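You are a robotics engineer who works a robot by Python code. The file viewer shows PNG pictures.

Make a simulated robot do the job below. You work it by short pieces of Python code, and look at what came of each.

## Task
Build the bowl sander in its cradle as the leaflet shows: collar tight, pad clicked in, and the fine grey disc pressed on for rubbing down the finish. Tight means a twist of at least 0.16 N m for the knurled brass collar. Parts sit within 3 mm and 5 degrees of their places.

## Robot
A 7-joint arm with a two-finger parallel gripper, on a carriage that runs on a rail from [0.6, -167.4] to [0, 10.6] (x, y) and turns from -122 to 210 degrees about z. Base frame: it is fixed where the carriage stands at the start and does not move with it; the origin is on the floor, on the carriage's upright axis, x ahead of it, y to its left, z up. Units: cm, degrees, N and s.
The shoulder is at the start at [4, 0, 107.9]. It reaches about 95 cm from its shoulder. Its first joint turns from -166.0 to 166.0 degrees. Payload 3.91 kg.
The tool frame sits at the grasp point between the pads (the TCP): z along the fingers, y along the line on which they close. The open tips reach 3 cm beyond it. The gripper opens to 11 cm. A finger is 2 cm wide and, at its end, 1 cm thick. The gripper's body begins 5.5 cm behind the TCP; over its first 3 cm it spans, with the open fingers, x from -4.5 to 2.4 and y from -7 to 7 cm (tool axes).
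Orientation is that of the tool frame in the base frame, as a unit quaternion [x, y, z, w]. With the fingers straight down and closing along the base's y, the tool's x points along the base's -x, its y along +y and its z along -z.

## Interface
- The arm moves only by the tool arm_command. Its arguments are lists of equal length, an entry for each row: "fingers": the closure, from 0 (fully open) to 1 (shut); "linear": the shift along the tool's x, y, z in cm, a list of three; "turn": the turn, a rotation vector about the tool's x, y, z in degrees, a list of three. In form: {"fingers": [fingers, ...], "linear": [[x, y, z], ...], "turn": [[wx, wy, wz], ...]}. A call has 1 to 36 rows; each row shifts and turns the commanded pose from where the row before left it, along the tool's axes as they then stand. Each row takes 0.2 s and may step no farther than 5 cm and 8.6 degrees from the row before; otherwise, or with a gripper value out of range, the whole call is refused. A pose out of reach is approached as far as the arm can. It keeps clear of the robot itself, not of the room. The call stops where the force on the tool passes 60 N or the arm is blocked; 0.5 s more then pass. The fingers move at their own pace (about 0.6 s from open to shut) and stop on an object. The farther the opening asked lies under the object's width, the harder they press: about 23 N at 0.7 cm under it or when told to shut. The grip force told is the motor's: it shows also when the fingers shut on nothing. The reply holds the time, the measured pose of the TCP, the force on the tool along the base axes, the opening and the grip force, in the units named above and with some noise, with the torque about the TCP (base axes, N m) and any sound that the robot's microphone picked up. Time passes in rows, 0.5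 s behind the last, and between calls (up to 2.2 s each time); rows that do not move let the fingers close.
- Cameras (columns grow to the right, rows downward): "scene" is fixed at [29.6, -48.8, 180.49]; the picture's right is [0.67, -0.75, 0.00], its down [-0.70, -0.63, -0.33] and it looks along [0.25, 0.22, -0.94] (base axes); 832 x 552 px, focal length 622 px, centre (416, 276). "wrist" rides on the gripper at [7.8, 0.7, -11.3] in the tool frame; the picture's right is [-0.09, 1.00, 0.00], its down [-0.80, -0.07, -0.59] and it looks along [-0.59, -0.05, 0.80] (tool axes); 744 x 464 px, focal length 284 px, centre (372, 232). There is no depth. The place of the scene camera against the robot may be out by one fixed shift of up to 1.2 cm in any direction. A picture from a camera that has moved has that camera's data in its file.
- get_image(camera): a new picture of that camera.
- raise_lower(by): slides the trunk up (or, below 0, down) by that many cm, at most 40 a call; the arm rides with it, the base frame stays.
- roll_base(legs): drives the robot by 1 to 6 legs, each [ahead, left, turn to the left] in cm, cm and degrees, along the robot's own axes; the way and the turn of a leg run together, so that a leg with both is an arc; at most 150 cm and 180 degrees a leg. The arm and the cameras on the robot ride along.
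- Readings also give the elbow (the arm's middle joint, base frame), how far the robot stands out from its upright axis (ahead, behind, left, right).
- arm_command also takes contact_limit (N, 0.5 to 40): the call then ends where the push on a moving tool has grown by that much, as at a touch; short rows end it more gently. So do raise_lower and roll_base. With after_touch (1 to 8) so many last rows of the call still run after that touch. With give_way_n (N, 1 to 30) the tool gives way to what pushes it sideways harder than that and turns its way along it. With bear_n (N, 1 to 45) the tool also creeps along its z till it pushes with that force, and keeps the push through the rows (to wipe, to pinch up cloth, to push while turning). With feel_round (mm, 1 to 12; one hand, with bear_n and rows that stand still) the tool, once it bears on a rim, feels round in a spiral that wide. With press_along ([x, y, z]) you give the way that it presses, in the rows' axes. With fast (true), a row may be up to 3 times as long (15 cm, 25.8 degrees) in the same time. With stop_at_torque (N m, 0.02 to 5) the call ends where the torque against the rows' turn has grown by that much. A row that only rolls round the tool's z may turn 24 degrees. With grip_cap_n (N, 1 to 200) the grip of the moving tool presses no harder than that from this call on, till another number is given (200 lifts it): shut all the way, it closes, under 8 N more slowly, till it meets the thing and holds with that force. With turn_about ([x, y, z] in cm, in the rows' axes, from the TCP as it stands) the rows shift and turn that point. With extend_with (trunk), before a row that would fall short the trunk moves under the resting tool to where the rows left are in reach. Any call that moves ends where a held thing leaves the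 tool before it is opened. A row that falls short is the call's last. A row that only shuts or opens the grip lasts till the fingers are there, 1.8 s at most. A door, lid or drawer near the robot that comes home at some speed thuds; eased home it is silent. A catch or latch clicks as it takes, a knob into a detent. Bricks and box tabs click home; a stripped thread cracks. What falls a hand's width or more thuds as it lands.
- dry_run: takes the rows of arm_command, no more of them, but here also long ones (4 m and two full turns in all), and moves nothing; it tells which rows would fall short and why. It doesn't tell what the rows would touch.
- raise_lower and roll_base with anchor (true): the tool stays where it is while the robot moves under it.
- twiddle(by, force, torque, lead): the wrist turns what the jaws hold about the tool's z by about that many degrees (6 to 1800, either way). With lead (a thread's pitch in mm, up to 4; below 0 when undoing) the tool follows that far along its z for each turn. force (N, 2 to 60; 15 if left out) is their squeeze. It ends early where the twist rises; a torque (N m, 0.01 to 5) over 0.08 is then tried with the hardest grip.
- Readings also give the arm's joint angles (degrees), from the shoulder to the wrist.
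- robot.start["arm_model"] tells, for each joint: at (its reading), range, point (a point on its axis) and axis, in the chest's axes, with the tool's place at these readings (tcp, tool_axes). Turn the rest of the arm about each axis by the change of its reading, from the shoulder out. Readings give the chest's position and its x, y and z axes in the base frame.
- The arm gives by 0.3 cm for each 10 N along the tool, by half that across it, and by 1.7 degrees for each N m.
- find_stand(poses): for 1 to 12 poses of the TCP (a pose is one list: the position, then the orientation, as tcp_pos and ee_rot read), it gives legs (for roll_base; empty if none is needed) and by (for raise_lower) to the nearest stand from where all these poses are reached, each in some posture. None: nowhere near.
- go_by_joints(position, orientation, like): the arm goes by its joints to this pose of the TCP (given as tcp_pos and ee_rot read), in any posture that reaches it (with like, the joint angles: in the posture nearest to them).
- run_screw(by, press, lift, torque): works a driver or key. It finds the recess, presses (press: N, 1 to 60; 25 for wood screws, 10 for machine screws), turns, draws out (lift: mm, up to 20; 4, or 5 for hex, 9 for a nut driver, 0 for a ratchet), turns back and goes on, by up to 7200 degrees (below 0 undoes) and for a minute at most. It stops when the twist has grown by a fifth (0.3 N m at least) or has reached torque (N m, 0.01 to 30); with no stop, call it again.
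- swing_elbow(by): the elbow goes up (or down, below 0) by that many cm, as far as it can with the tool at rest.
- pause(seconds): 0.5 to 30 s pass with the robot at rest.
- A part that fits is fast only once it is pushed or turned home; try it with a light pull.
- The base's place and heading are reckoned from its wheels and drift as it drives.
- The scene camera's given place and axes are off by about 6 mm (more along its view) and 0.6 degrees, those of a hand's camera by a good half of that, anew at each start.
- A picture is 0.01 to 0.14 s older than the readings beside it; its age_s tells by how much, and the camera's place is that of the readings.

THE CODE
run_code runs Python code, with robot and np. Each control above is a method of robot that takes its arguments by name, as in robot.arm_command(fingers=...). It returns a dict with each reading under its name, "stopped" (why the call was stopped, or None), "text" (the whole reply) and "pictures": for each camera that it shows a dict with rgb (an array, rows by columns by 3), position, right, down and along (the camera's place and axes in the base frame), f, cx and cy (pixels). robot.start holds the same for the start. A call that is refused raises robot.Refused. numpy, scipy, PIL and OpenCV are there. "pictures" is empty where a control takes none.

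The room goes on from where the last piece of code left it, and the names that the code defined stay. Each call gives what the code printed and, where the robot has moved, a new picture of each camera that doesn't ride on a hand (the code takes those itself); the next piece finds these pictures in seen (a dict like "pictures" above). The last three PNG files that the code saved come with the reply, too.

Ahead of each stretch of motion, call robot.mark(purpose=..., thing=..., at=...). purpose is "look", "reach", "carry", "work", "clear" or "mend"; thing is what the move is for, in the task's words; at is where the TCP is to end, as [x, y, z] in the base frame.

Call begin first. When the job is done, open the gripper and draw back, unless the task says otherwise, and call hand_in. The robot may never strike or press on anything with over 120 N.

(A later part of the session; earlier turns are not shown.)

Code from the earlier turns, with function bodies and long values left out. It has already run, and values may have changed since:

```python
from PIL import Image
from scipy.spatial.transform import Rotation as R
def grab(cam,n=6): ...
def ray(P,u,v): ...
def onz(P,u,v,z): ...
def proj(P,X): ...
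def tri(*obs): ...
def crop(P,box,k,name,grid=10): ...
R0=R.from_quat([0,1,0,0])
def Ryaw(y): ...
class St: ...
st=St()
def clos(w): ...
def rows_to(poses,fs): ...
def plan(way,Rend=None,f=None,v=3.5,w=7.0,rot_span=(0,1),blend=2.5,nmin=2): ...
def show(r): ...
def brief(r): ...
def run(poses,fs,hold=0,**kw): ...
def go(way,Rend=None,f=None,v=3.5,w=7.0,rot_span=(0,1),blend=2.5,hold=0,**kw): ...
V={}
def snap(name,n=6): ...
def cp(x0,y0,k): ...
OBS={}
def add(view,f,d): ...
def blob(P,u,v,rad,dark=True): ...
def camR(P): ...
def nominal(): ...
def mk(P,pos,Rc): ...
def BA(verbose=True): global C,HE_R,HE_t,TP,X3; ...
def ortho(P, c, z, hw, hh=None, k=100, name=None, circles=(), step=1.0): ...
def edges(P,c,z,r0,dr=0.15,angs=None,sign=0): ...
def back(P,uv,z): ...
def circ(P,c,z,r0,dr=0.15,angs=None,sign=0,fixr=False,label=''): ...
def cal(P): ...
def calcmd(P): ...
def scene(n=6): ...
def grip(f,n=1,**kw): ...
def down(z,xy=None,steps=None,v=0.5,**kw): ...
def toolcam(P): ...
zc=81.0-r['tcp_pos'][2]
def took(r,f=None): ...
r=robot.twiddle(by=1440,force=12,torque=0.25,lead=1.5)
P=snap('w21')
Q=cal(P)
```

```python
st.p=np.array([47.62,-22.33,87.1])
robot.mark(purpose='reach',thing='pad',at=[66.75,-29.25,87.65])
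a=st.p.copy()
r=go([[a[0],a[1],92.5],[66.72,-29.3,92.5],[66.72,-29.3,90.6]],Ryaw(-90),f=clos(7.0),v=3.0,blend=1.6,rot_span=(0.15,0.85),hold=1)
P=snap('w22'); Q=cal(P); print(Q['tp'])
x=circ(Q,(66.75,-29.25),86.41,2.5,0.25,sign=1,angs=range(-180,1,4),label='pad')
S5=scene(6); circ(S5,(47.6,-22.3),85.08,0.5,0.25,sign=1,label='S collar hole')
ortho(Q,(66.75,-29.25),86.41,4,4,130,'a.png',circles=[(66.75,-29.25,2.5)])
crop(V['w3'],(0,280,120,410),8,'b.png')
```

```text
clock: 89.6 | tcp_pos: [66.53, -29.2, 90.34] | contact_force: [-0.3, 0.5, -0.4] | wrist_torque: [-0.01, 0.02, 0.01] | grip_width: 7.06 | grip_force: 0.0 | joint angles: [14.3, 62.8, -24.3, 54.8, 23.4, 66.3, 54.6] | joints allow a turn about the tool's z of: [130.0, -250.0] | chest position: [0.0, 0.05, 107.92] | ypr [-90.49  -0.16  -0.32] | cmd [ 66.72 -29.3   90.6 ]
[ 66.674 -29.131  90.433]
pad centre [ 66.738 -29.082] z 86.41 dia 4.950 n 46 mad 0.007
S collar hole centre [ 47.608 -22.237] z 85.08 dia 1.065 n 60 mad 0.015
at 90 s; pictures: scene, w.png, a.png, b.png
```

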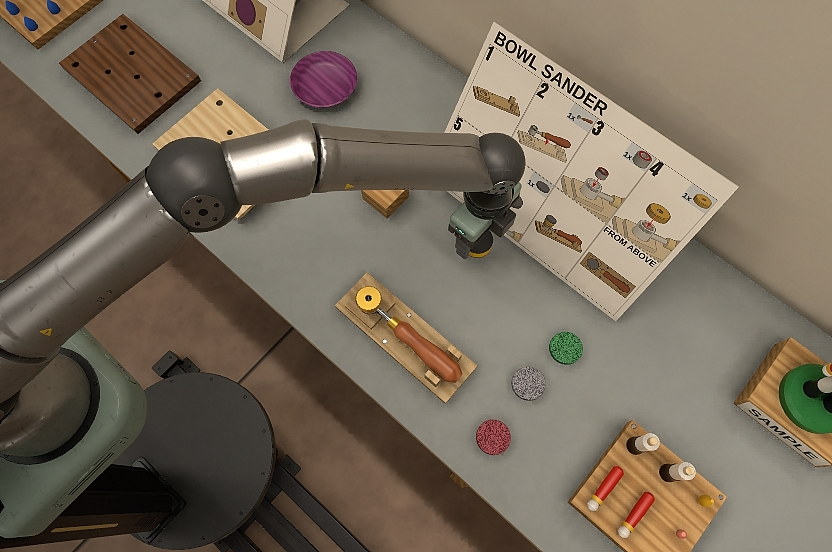

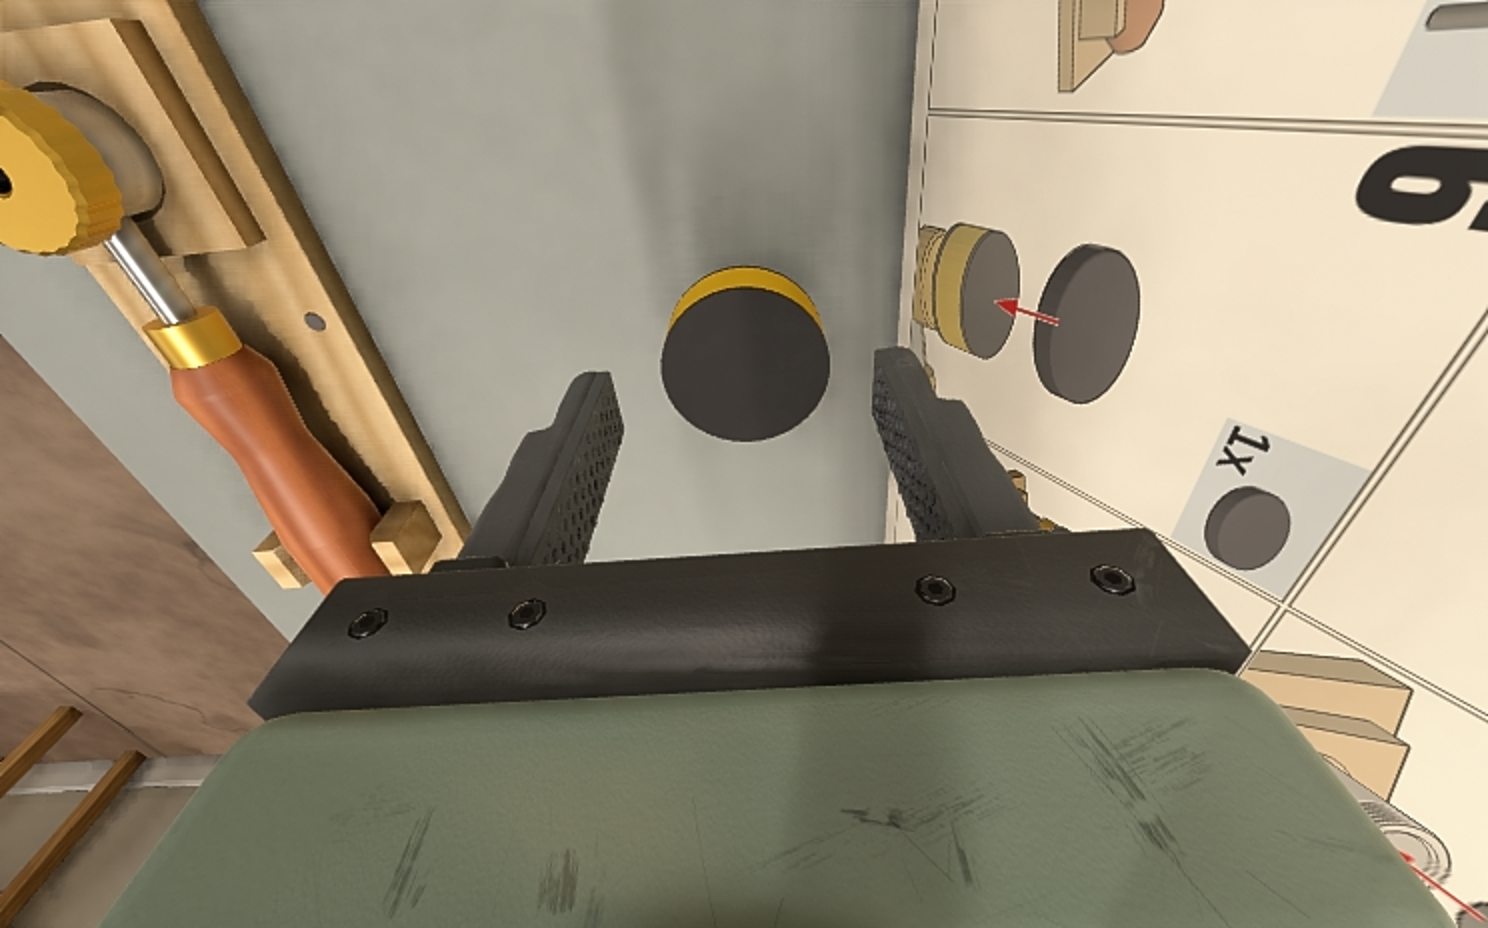

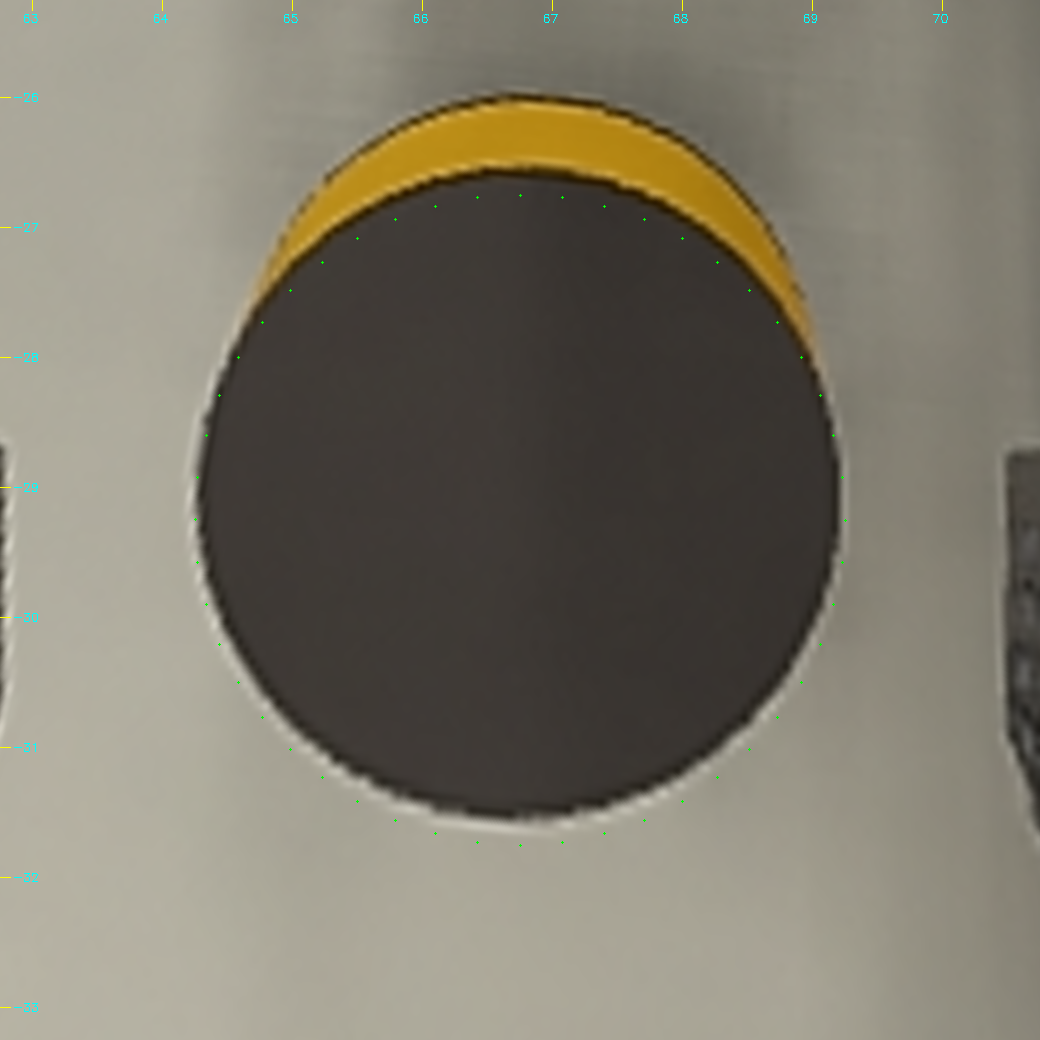

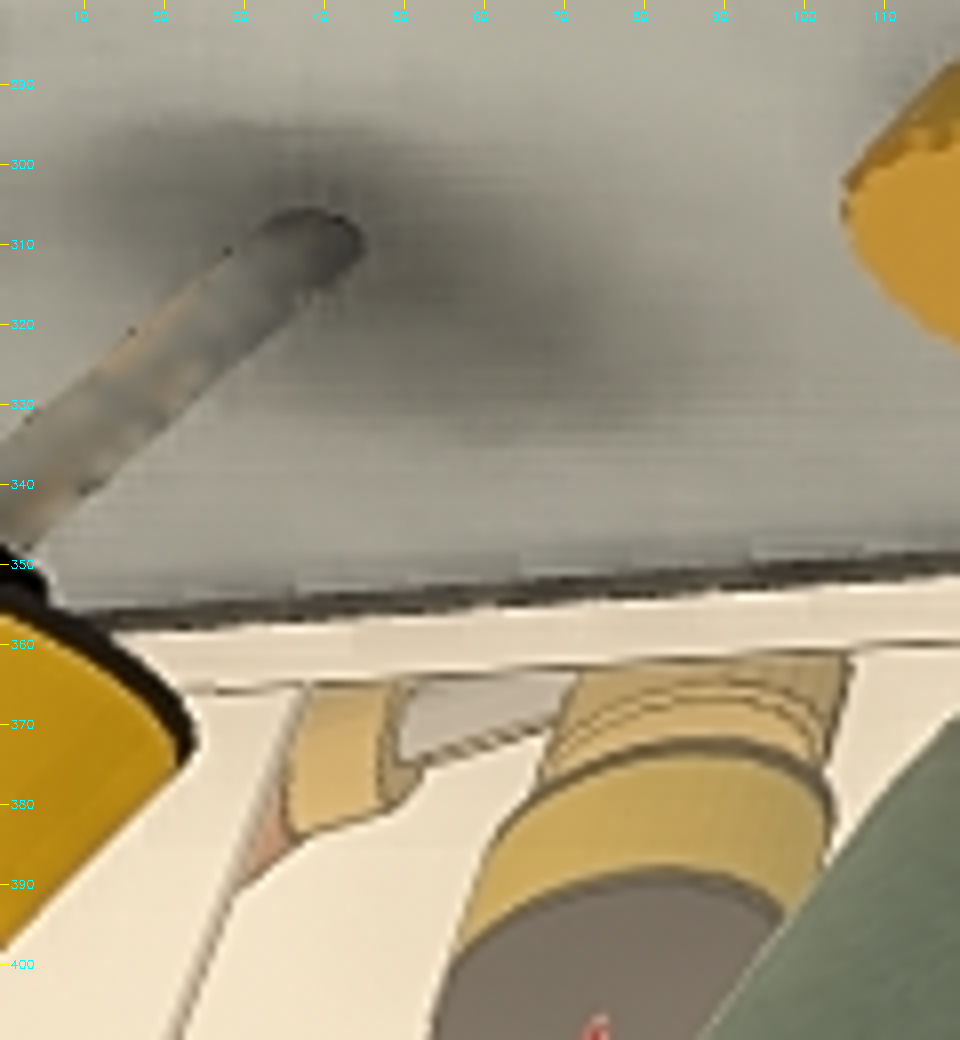

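```python
st.R=R.from_euler('zyx',[-0.4,-0.1,-0.22],degrees=True)*st.R
r=go([[66.78,-29.31,87.8]],Ryaw(-90),f=clos(6.2),v=1.2,hold=1)
P=snap('w23'); Q=cal(P); print(Q['tp'])
for z in (-1.2,-1.35,-1.5): x=circ(toolcam(P),(0,0),z,2.5,0.25,sign=1,angs=range(-88,89,4),label='pad (tool)')
for z in (-1.35,): x=circ(toolcam(P),(0,0),z,2.5,0.25,sign=1,label='pad all round (tool)')
```

```text
clock: 90.8 | tcp_pos: [66.76, -29.14, 87.68] | contact_force: [-0.8, 0.3, 0.3] | wrist_torque: [0.01, 0.04, 0.01] | grip_width: 6.25 | grip_force: 0.0 | joint angles: [14.8, 65.2, -23.5, 54.4, 23.8, 64.7, 53.9] | joints allow a turn about the tool's z of: [130.0, -250.0] | chest position: [0.01, 0.05, 107.92] | ypr [-89.84   0.32   0.32] | cmd [ 66.78 -29.31  87.8 ]
[ 66.779 -29.121  87.71 ]
pad (tool) centre [-0.117  0.113] z -1.20 dia 4.947 n 45 mad 0.005
pad (tool) centre [-0.026  0.105] z -1.35 dia 5.011 n 45 mad 0.006
pad (tool) centre [0.067 0.097] z -1.50 dia 5.075 n 45 mad 0.007
pad all round (tool) centre [-0.068  0.107] z -1.35 dia 5.065 n 60 mad 0.011
at 91 s; pictures: scene, w.png
```

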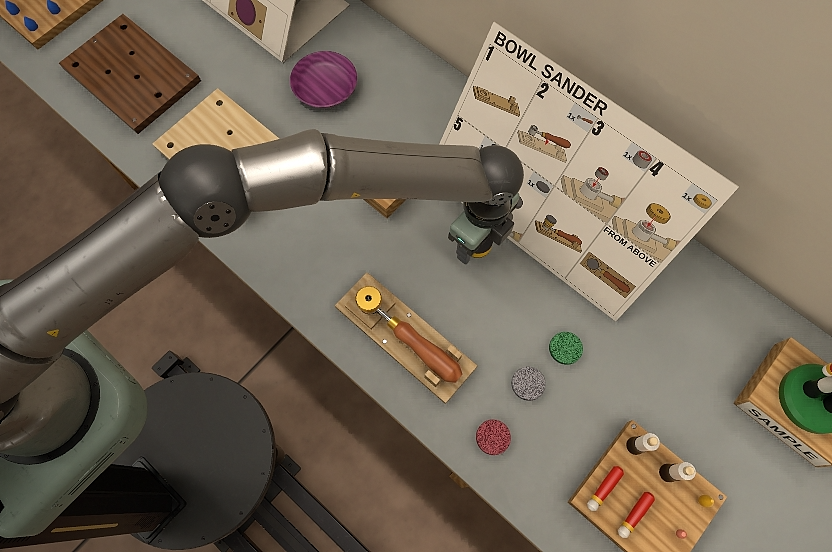

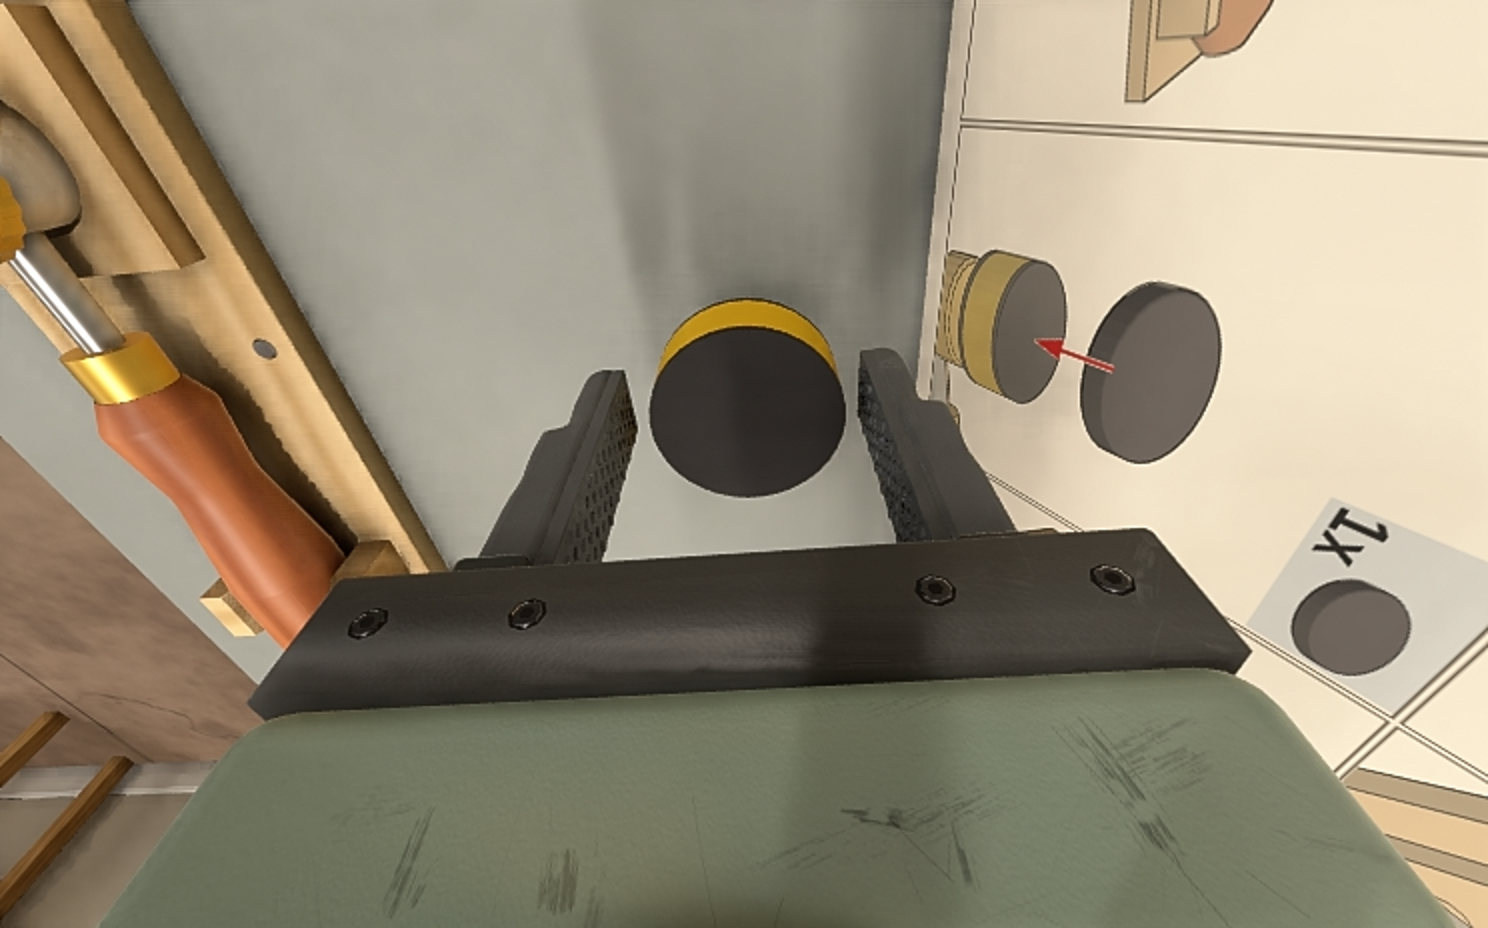

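```python
st.R=R.from_euler('zyx',[0,0.15,0.15],degrees=True)*st.R
p=st.p+[0.08,0.02,0]
r=run([(p,Ryaw(-90))]*6,[clos(5.9),clos(5.55),clos(5.2),clos(4.85),1.0,1.0])
def padfit(P):
    T=toolcam(P)
    a=circ(T,(0,0),-1.33,2.5,0.2,sign=1,angs=range(-70,71,3),label='pad top far')
    b=circ(T,(0,0),-1.48,2.5,0.15,sign=1,angs=range(115,246,3),fixr=True,label='pad top near')
    c=circ(T,(0,0),-3.0,2.5,0.15,sign=-1,angs=range(125,236,3),fixr=True,label='pad bottom near')
padfit(V['w23'])
P=snap('w24'); padfit(P); print(cal(P)['tp'])
```

```text
clock: 92.4 | tcp_pos: [66.82, -29.21, 87.63] | contact_force: [0.9, 0.2, 0.9] | mean force: [0.16, -0.29, -0.01] | wrist_torque: [0.03, -0.02, -0.02] | grip_width: 4.83 | grip_force: 22.3 | joint angles: [14.6, 65.2, -23.6, 54.5, 23.7, 64.2, 54.1] | joints allow a turn about the tool's z of: [130.0, -250.0] | chest position: [0.01, 0.05, 107.92] | ypr [-89.92  -0.16  -0.16] | cmd [ 66.86 -29.29  87.8 ]
pad top far centre [-0.032  0.108] z -1.33 dia 4.997 n 47 mad 0.006
pad top near centre [-0.072  0.103] z -1.48 dia 5.000 n 44 mad 0.004
pad bottom near centre [-0.098  0.121] z -3.00 dia 5.000 n 37 mad 0.008
pad top far centre [0.034 0.005] z -1.33 dia 5.012 n 47 mad 0.007
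pad top near centre [0.009 0.008] z -1.48 dia 5.000 n 43 mad 0.005
pad bottom near centre [-0.026  0.013] z -3.00 dia 5.000 n 36 mad 0.007
[ 66.909 -29.165  87.723]
at 92 s; pictures: scene, w.png
```

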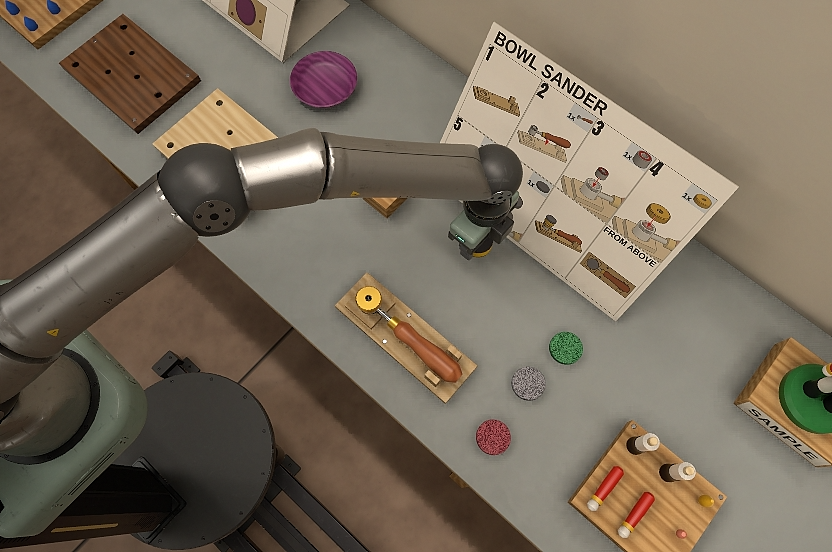

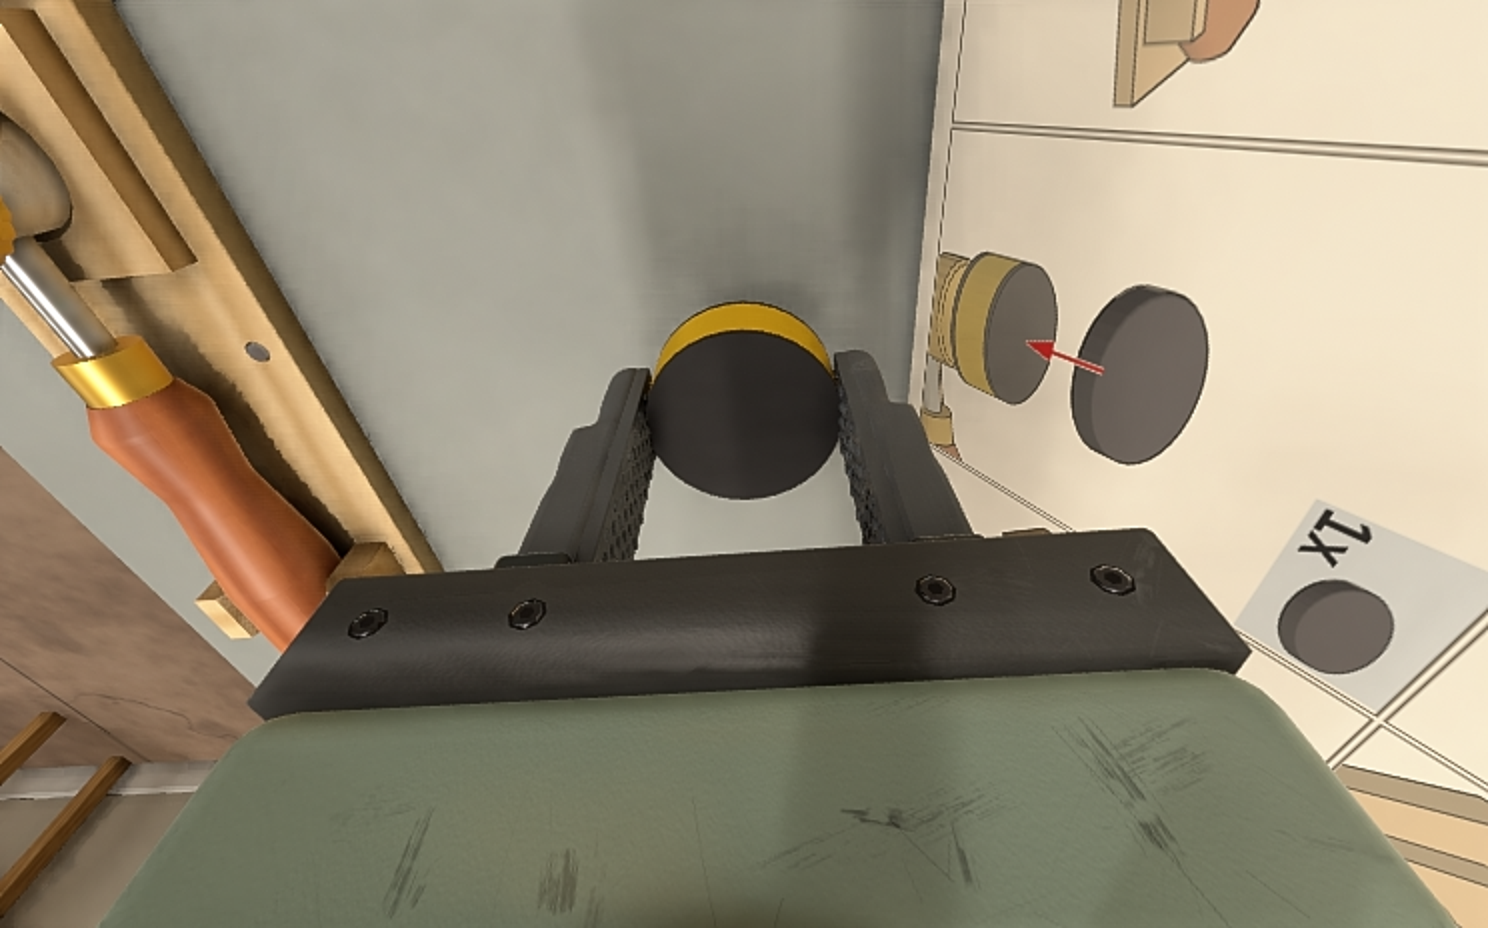

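```python
robot.mark(purpose='carry',thing='pad into the collar',at=[47.6,-22.25,89.4])
a=st.p.copy()
r=go([[a[0],a[1],95.3],[47.58,-22.36,95.3],[47.58,-22.36,93.8]],v=2.8,blend=1.8,hold=2)
P=snap('w25'); padfit(P); Q=cal(P); print(Q['tp'],'tip',Q['tp']+Q['tR'].apply([-0.03,0,7.8]))
circ(Q,(47.6,-22.25),85.1,1.96,0.12,sign=-1,angs=range(10,171,3),fixr=True,label='collar top')
circ(Q,(47.6,-22.27),82.1,1.89,0.1,angs=range(40,141,5),sign=1,fixr=True,label='socket')
crop(P,(300,70,440,200),8,'a.png')
S6=scene(8); crop(S6,(335,262,405,332),14,'b.png')
```

```text
clock: 95.7 | tcp_pos: [47.4, -22.39, 93.86] | contact_force: [0.3, 0.0, -0.4] | mean force: [0.21, -0.5, -0.03] | wrist_torque: [-0.01, 0.01, 0.0] | grip_width: 4.83 | grip_force: 22.4 | joint angles: [6.5, 32.4, -26.2, 109.0, 20.1, 43.1, 45.8] | joints allow a turn about the tool's z of: [160.0, -280.0] | chest position: [0.0, 0.05, 107.92] | ypr [-89.92  -0.    -0.16] | cmd [ 47.58 -22.36  93.8 ]
pad top far centre [0.037 0.004] z -1.33 dia 5.007 n 47 mad 0.006
pad top near centre [0.01  0.012] z -1.48 dia 5.000 n 43 mad 0.005
pad bottom near centre [-0.012  0.003] z -3.00 dia 5.000 n 36 mad 0.011
[ 47.455 -22.322  93.875] tip [ 47.442 -22.382  86.075]
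collar top centre [ 47.666 -22.254] z 85.10 dia 3.920 n 30 mad 0.016
socket centre [ 47.66 -22.26] z 82.10 dia 3.780 n 21 mad 0.006
at 96 s; pictures: scene, w.png, a.png, b.png
```

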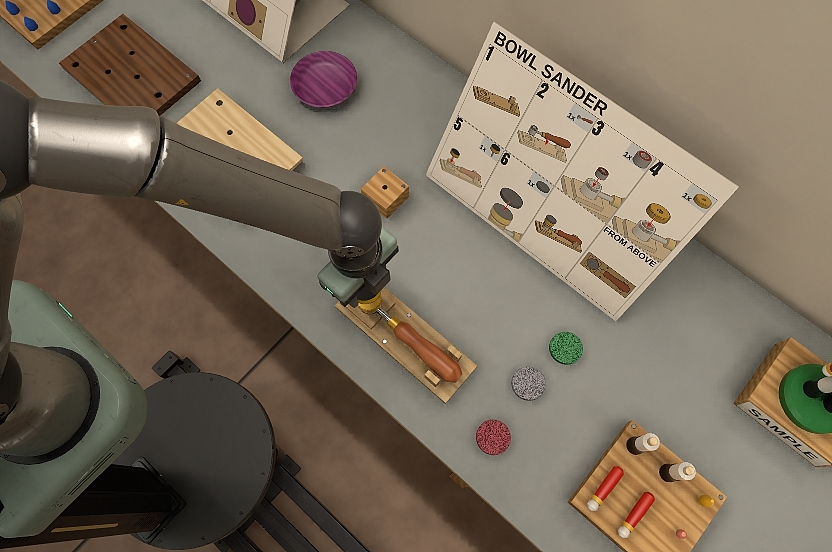

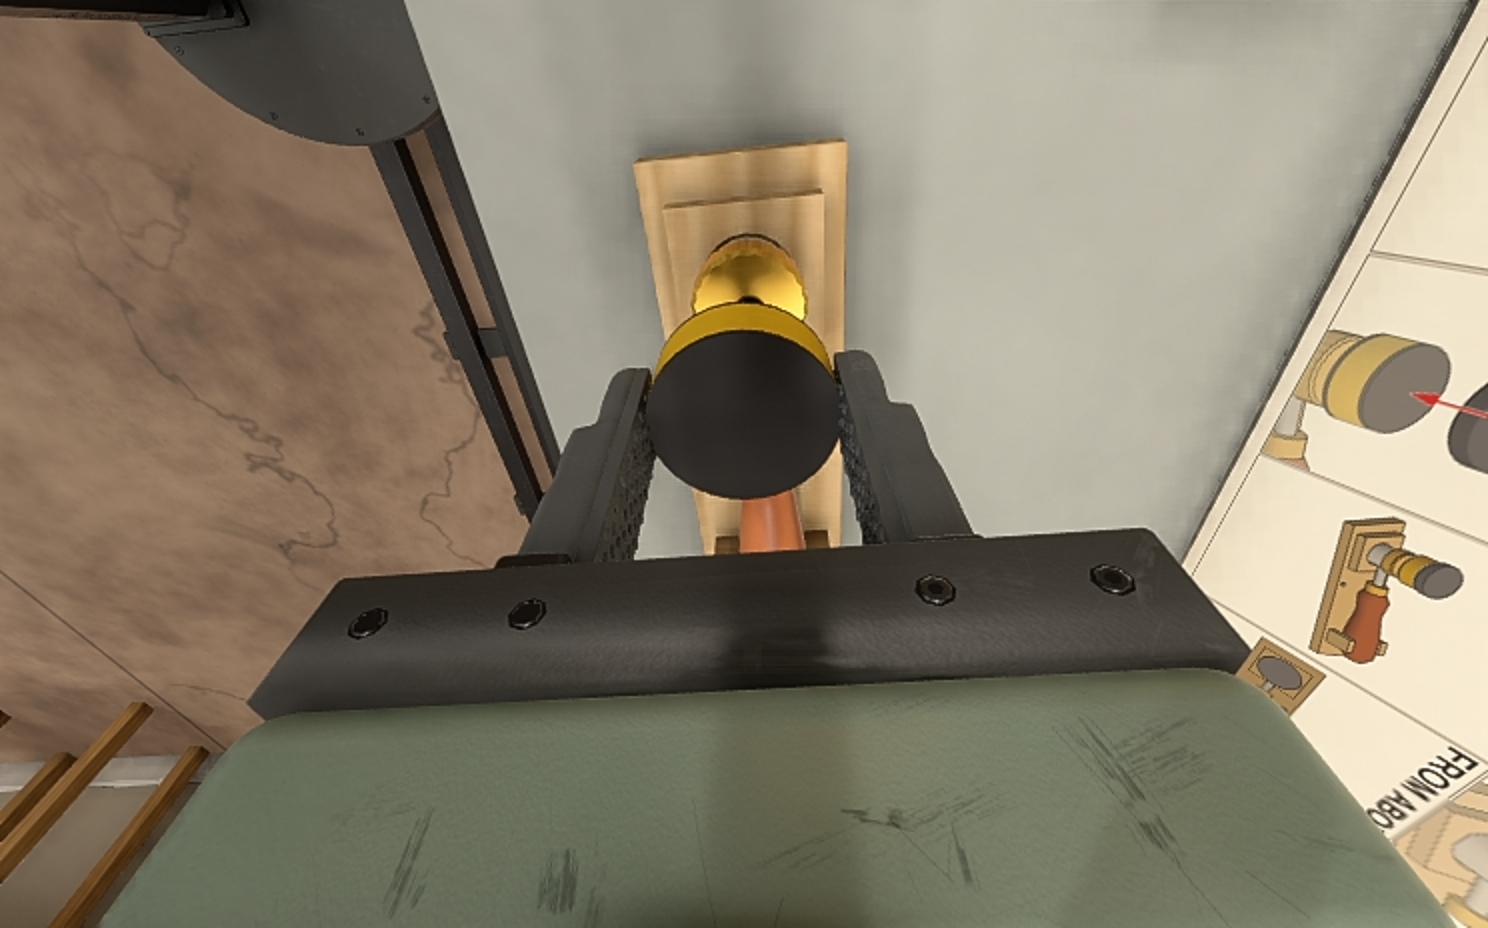

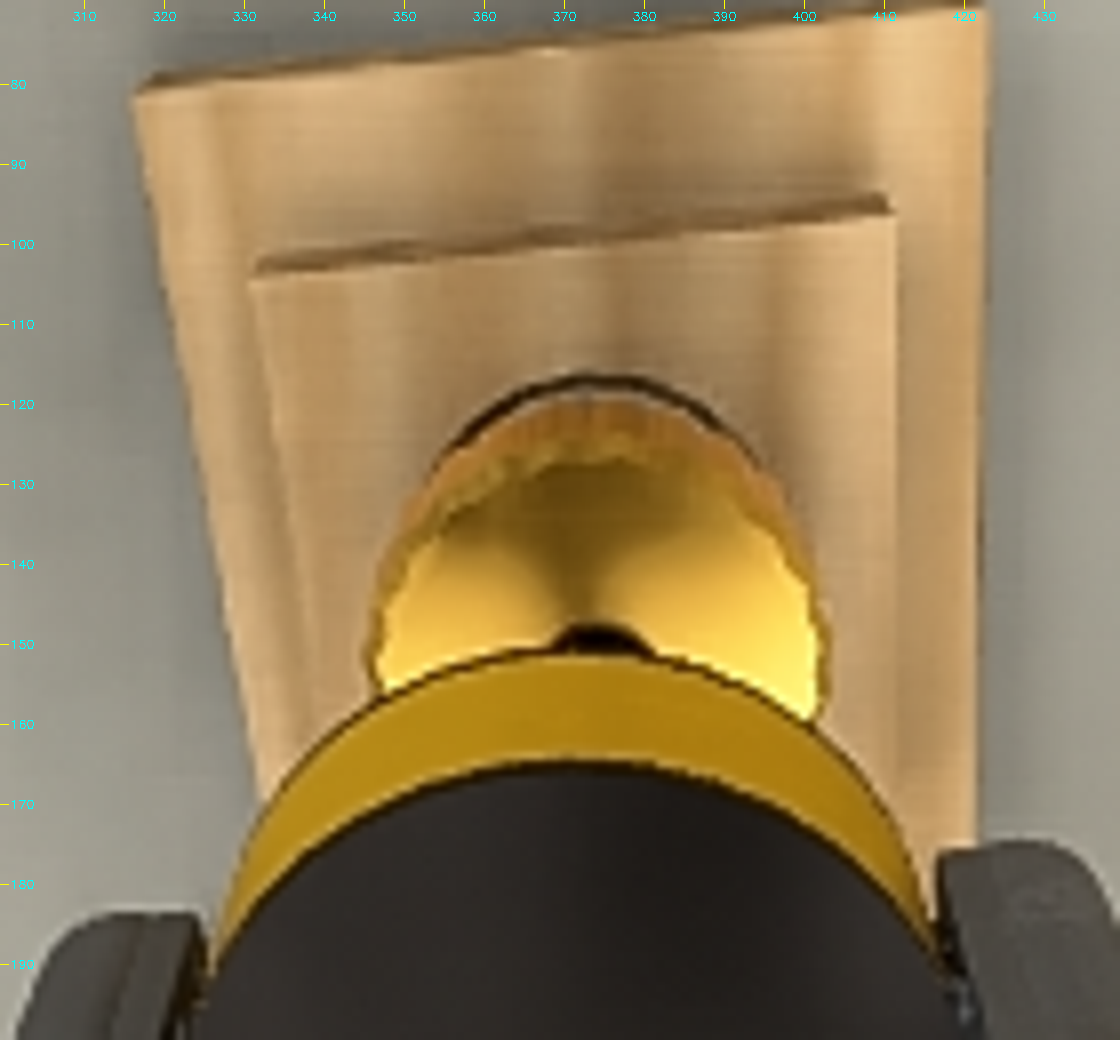

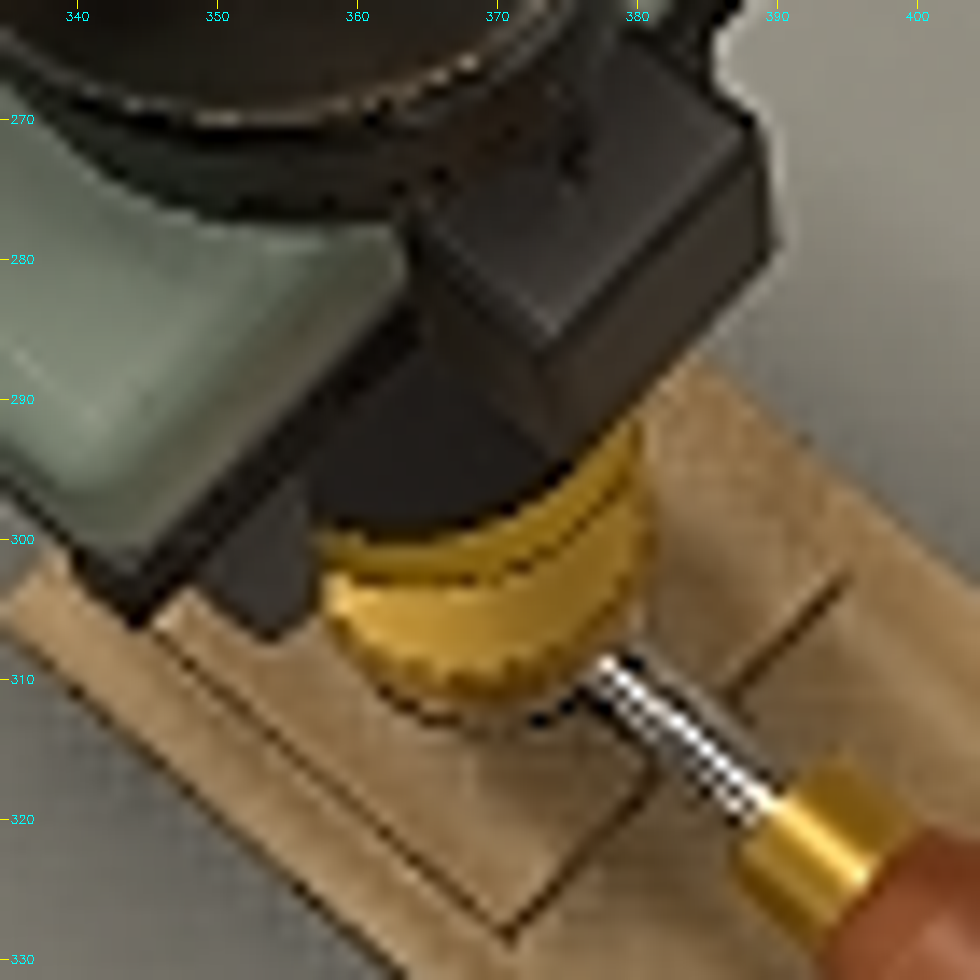

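```python
r=down(89.0,(47.77,-22.27),steps=[93.6,93.35,93.1,92.9,92.7,92.5,92.3,92.1,91.8,91.5,91.2,90.9,90.6,90.35,90.1,89.9,89.7,89.5,89.35,89.2,89.0],contact_limit=6)
P=snap('w26'); padfit(P); Q=cal(P); print(Q['tp'],'tip',Q['tp']+Q['tR'].apply([-0.03,0,7.8]))
crop(P,(300,70,440,200),8,'a.png')
```

```text
clock: 100.3 | tcp_pos: [47.7, -22.3, 89.18] | contact_force: [-1.0, 1.4, 4.3] | wrist_torque: [0.03, 0.07, -0.04] | grip_width: 4.83 | grip_force: 22.6 | joint angles: [7.9, 37.6, -24.4, 109.2, 23.9, 38.2, 43.1] | joints allow a turn about the tool's z of: [160.0, -280.0] | chest position: [-0.02, -0.0, 107.96] | heard: snap | ypr [-89.84   0.08  -0.08] | cmd [ 47.77 -22.27  89.  ]
pad top far centre [0.043 0.002] z -1.33 dia 4.998 n 47 mad 0.005
pad top near centre [0.01  0.009] z -1.48 dia 5.000 n 41 mad 0.004
pad bottom near centre [-0.027  0.012] z -3.00 dia 5.000 n 37 mad 0.008
[ 47.737 -22.257  89.22 ] tip [ 47.713 -22.296  81.42 ]
at 100 s; pictures: scene, w.png, a.png
```

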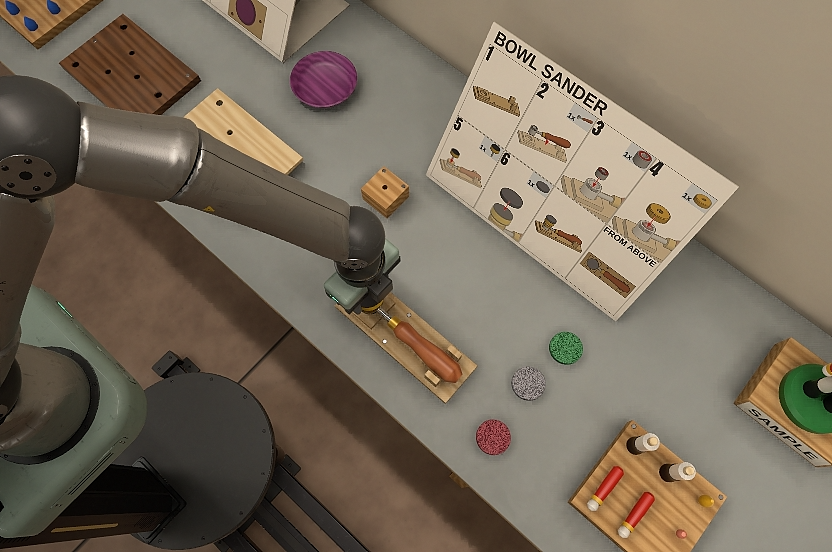

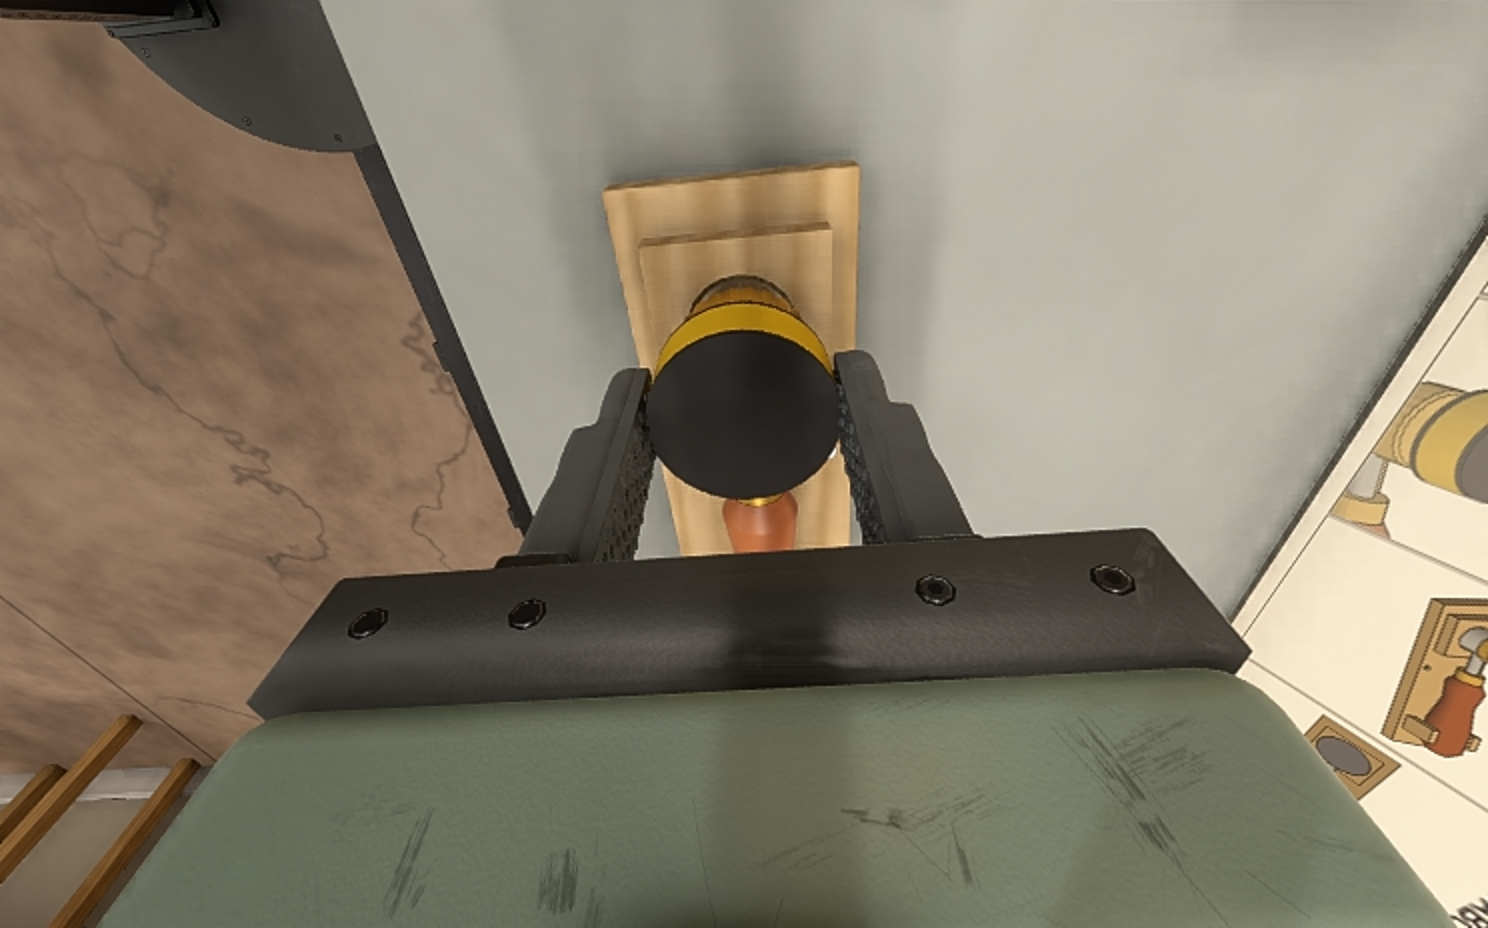

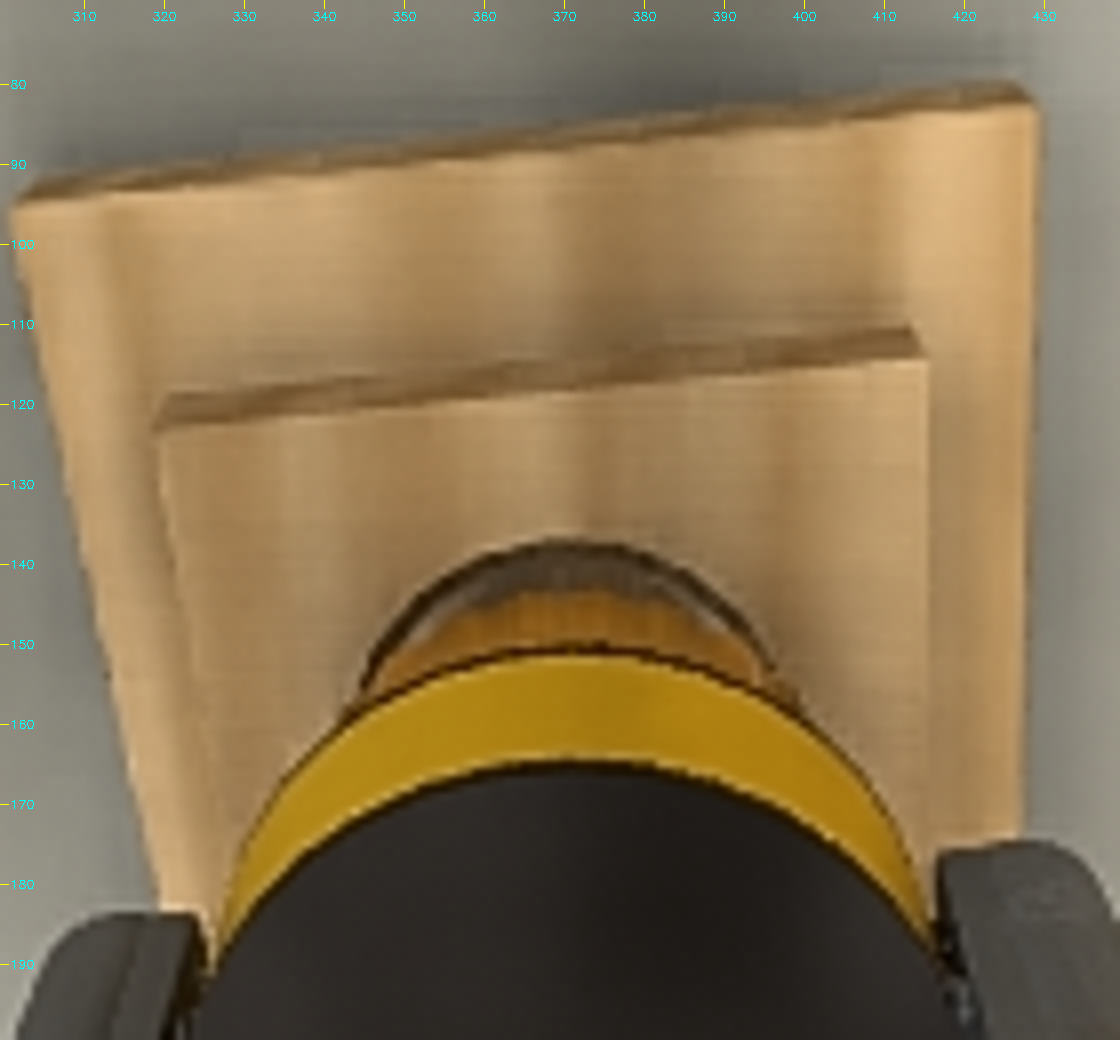

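```python
robot.mark(purpose='work',thing='press the pad home and check it with a light pull',at=[47.72,-22.25,89.2])
r=down(88.75,(47.72,-22.25),steps=[88.87,88.75,88.75,88.75])
P=snap('w27')
r=down(89.55,steps=[89.0,89.2,89.35,89.45,89.55,89.55,89.55,89.55])
P=snap('w28'); padfit(P)
Image.fromarray(np.hstack([crop(V[v],(325,105,420,175),6,None) for v in ('w26','w27','w28')])).save('a.png')
for v in ('w26','w27','w28'):
    T=toolcam(V[v]); circ(T,(0,0),-7.1,1.89,0.25,angs=range(140,221,4),sign=1,fixr=True,label=v+' socket (tool)')
    circ(T,(0,0),-5.3,2.08,0.12,angs=range(140,221,2),fixr=True,label=v+' collar bottom (tool)')
```

```text
clock: 101.2 | tcp_pos: [47.69, -22.3, 89.18] | contact_force: [-0.7, 1.4, 10.1] | mean force: [-1.07, 1.05, 10.5] | wrist_torque: [0.04, 0.09, 0.0] | grip_width: 4.83 | grip_force: 22.5 | joint angles: [7.9, 37.7, -24.3, 109.2, 23.9, 38.1, 43.1] | joints allow a turn about the tool's z of: [160.0, -290.0] | chest position: [-0.04, 0.01, 107.96] | ypr [-89.84   0.08  -0.08] | cmd [ 47.72 -22.25  88.75]
clock: 102.9 | tcp_pos: [47.58, -22.24, 89.55] | contact_force: [-2.1, -1.6, -3.0] | mean force: [-0.79, -1.41, -3.69] | wrist_torque: [0.11, 0.12, 0.01] | grip_width: 4.83 | grip_force: 22.6 | joint angles: [7.7, 37.4, -24.5, 109.2, 23.7, 38.5, 43.3] | joints allow a turn about the tool's z of: [160.0, -290.0] | chest position: [0.01, -0.04, 107.95] | ypr [-89.84   0.24   0.08] | cmd [ 47.72 -22.25  89.55]
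pad top far centre [0.041 0.002] z -1.33 dia 5.001 n 47 mad 0.006
pad top near centre [0.01  0.009] z -1.48 dia 5.000 n 41 mad 0.003
pad bottom near centre [-0.028  0.012] z -3.00 dia 5.000 n 37 mad 0.008
w26 socket (tool) centre [-0.049 -0.042] z -7.10 dia 3.780 n 21 mad 0.008
w26 collar bottom (tool) centre [-0.072 -0.009] z -5.30 dia 4.160 n 41 mad 0.026
w27 socket (tool) centre [-0.048 -0.038] z -7.10 dia 3.780 n 21 mad 0.008
w27 collar bottom (tool) centre [-0.077 -0.025] z -5.30 dia 4.160 n 41 mad 0.022
w28 socket (tool) centre [-0.026 -0.007] z -7.10 dia 3.780 n 21 mad 0.007
w28 collar bottom (tool) centre [-0.083 -0.058] z -5.30 dia 4.160 n 41 mad 0.025
at 103 s; pictures: scene, w.png, a.png
```

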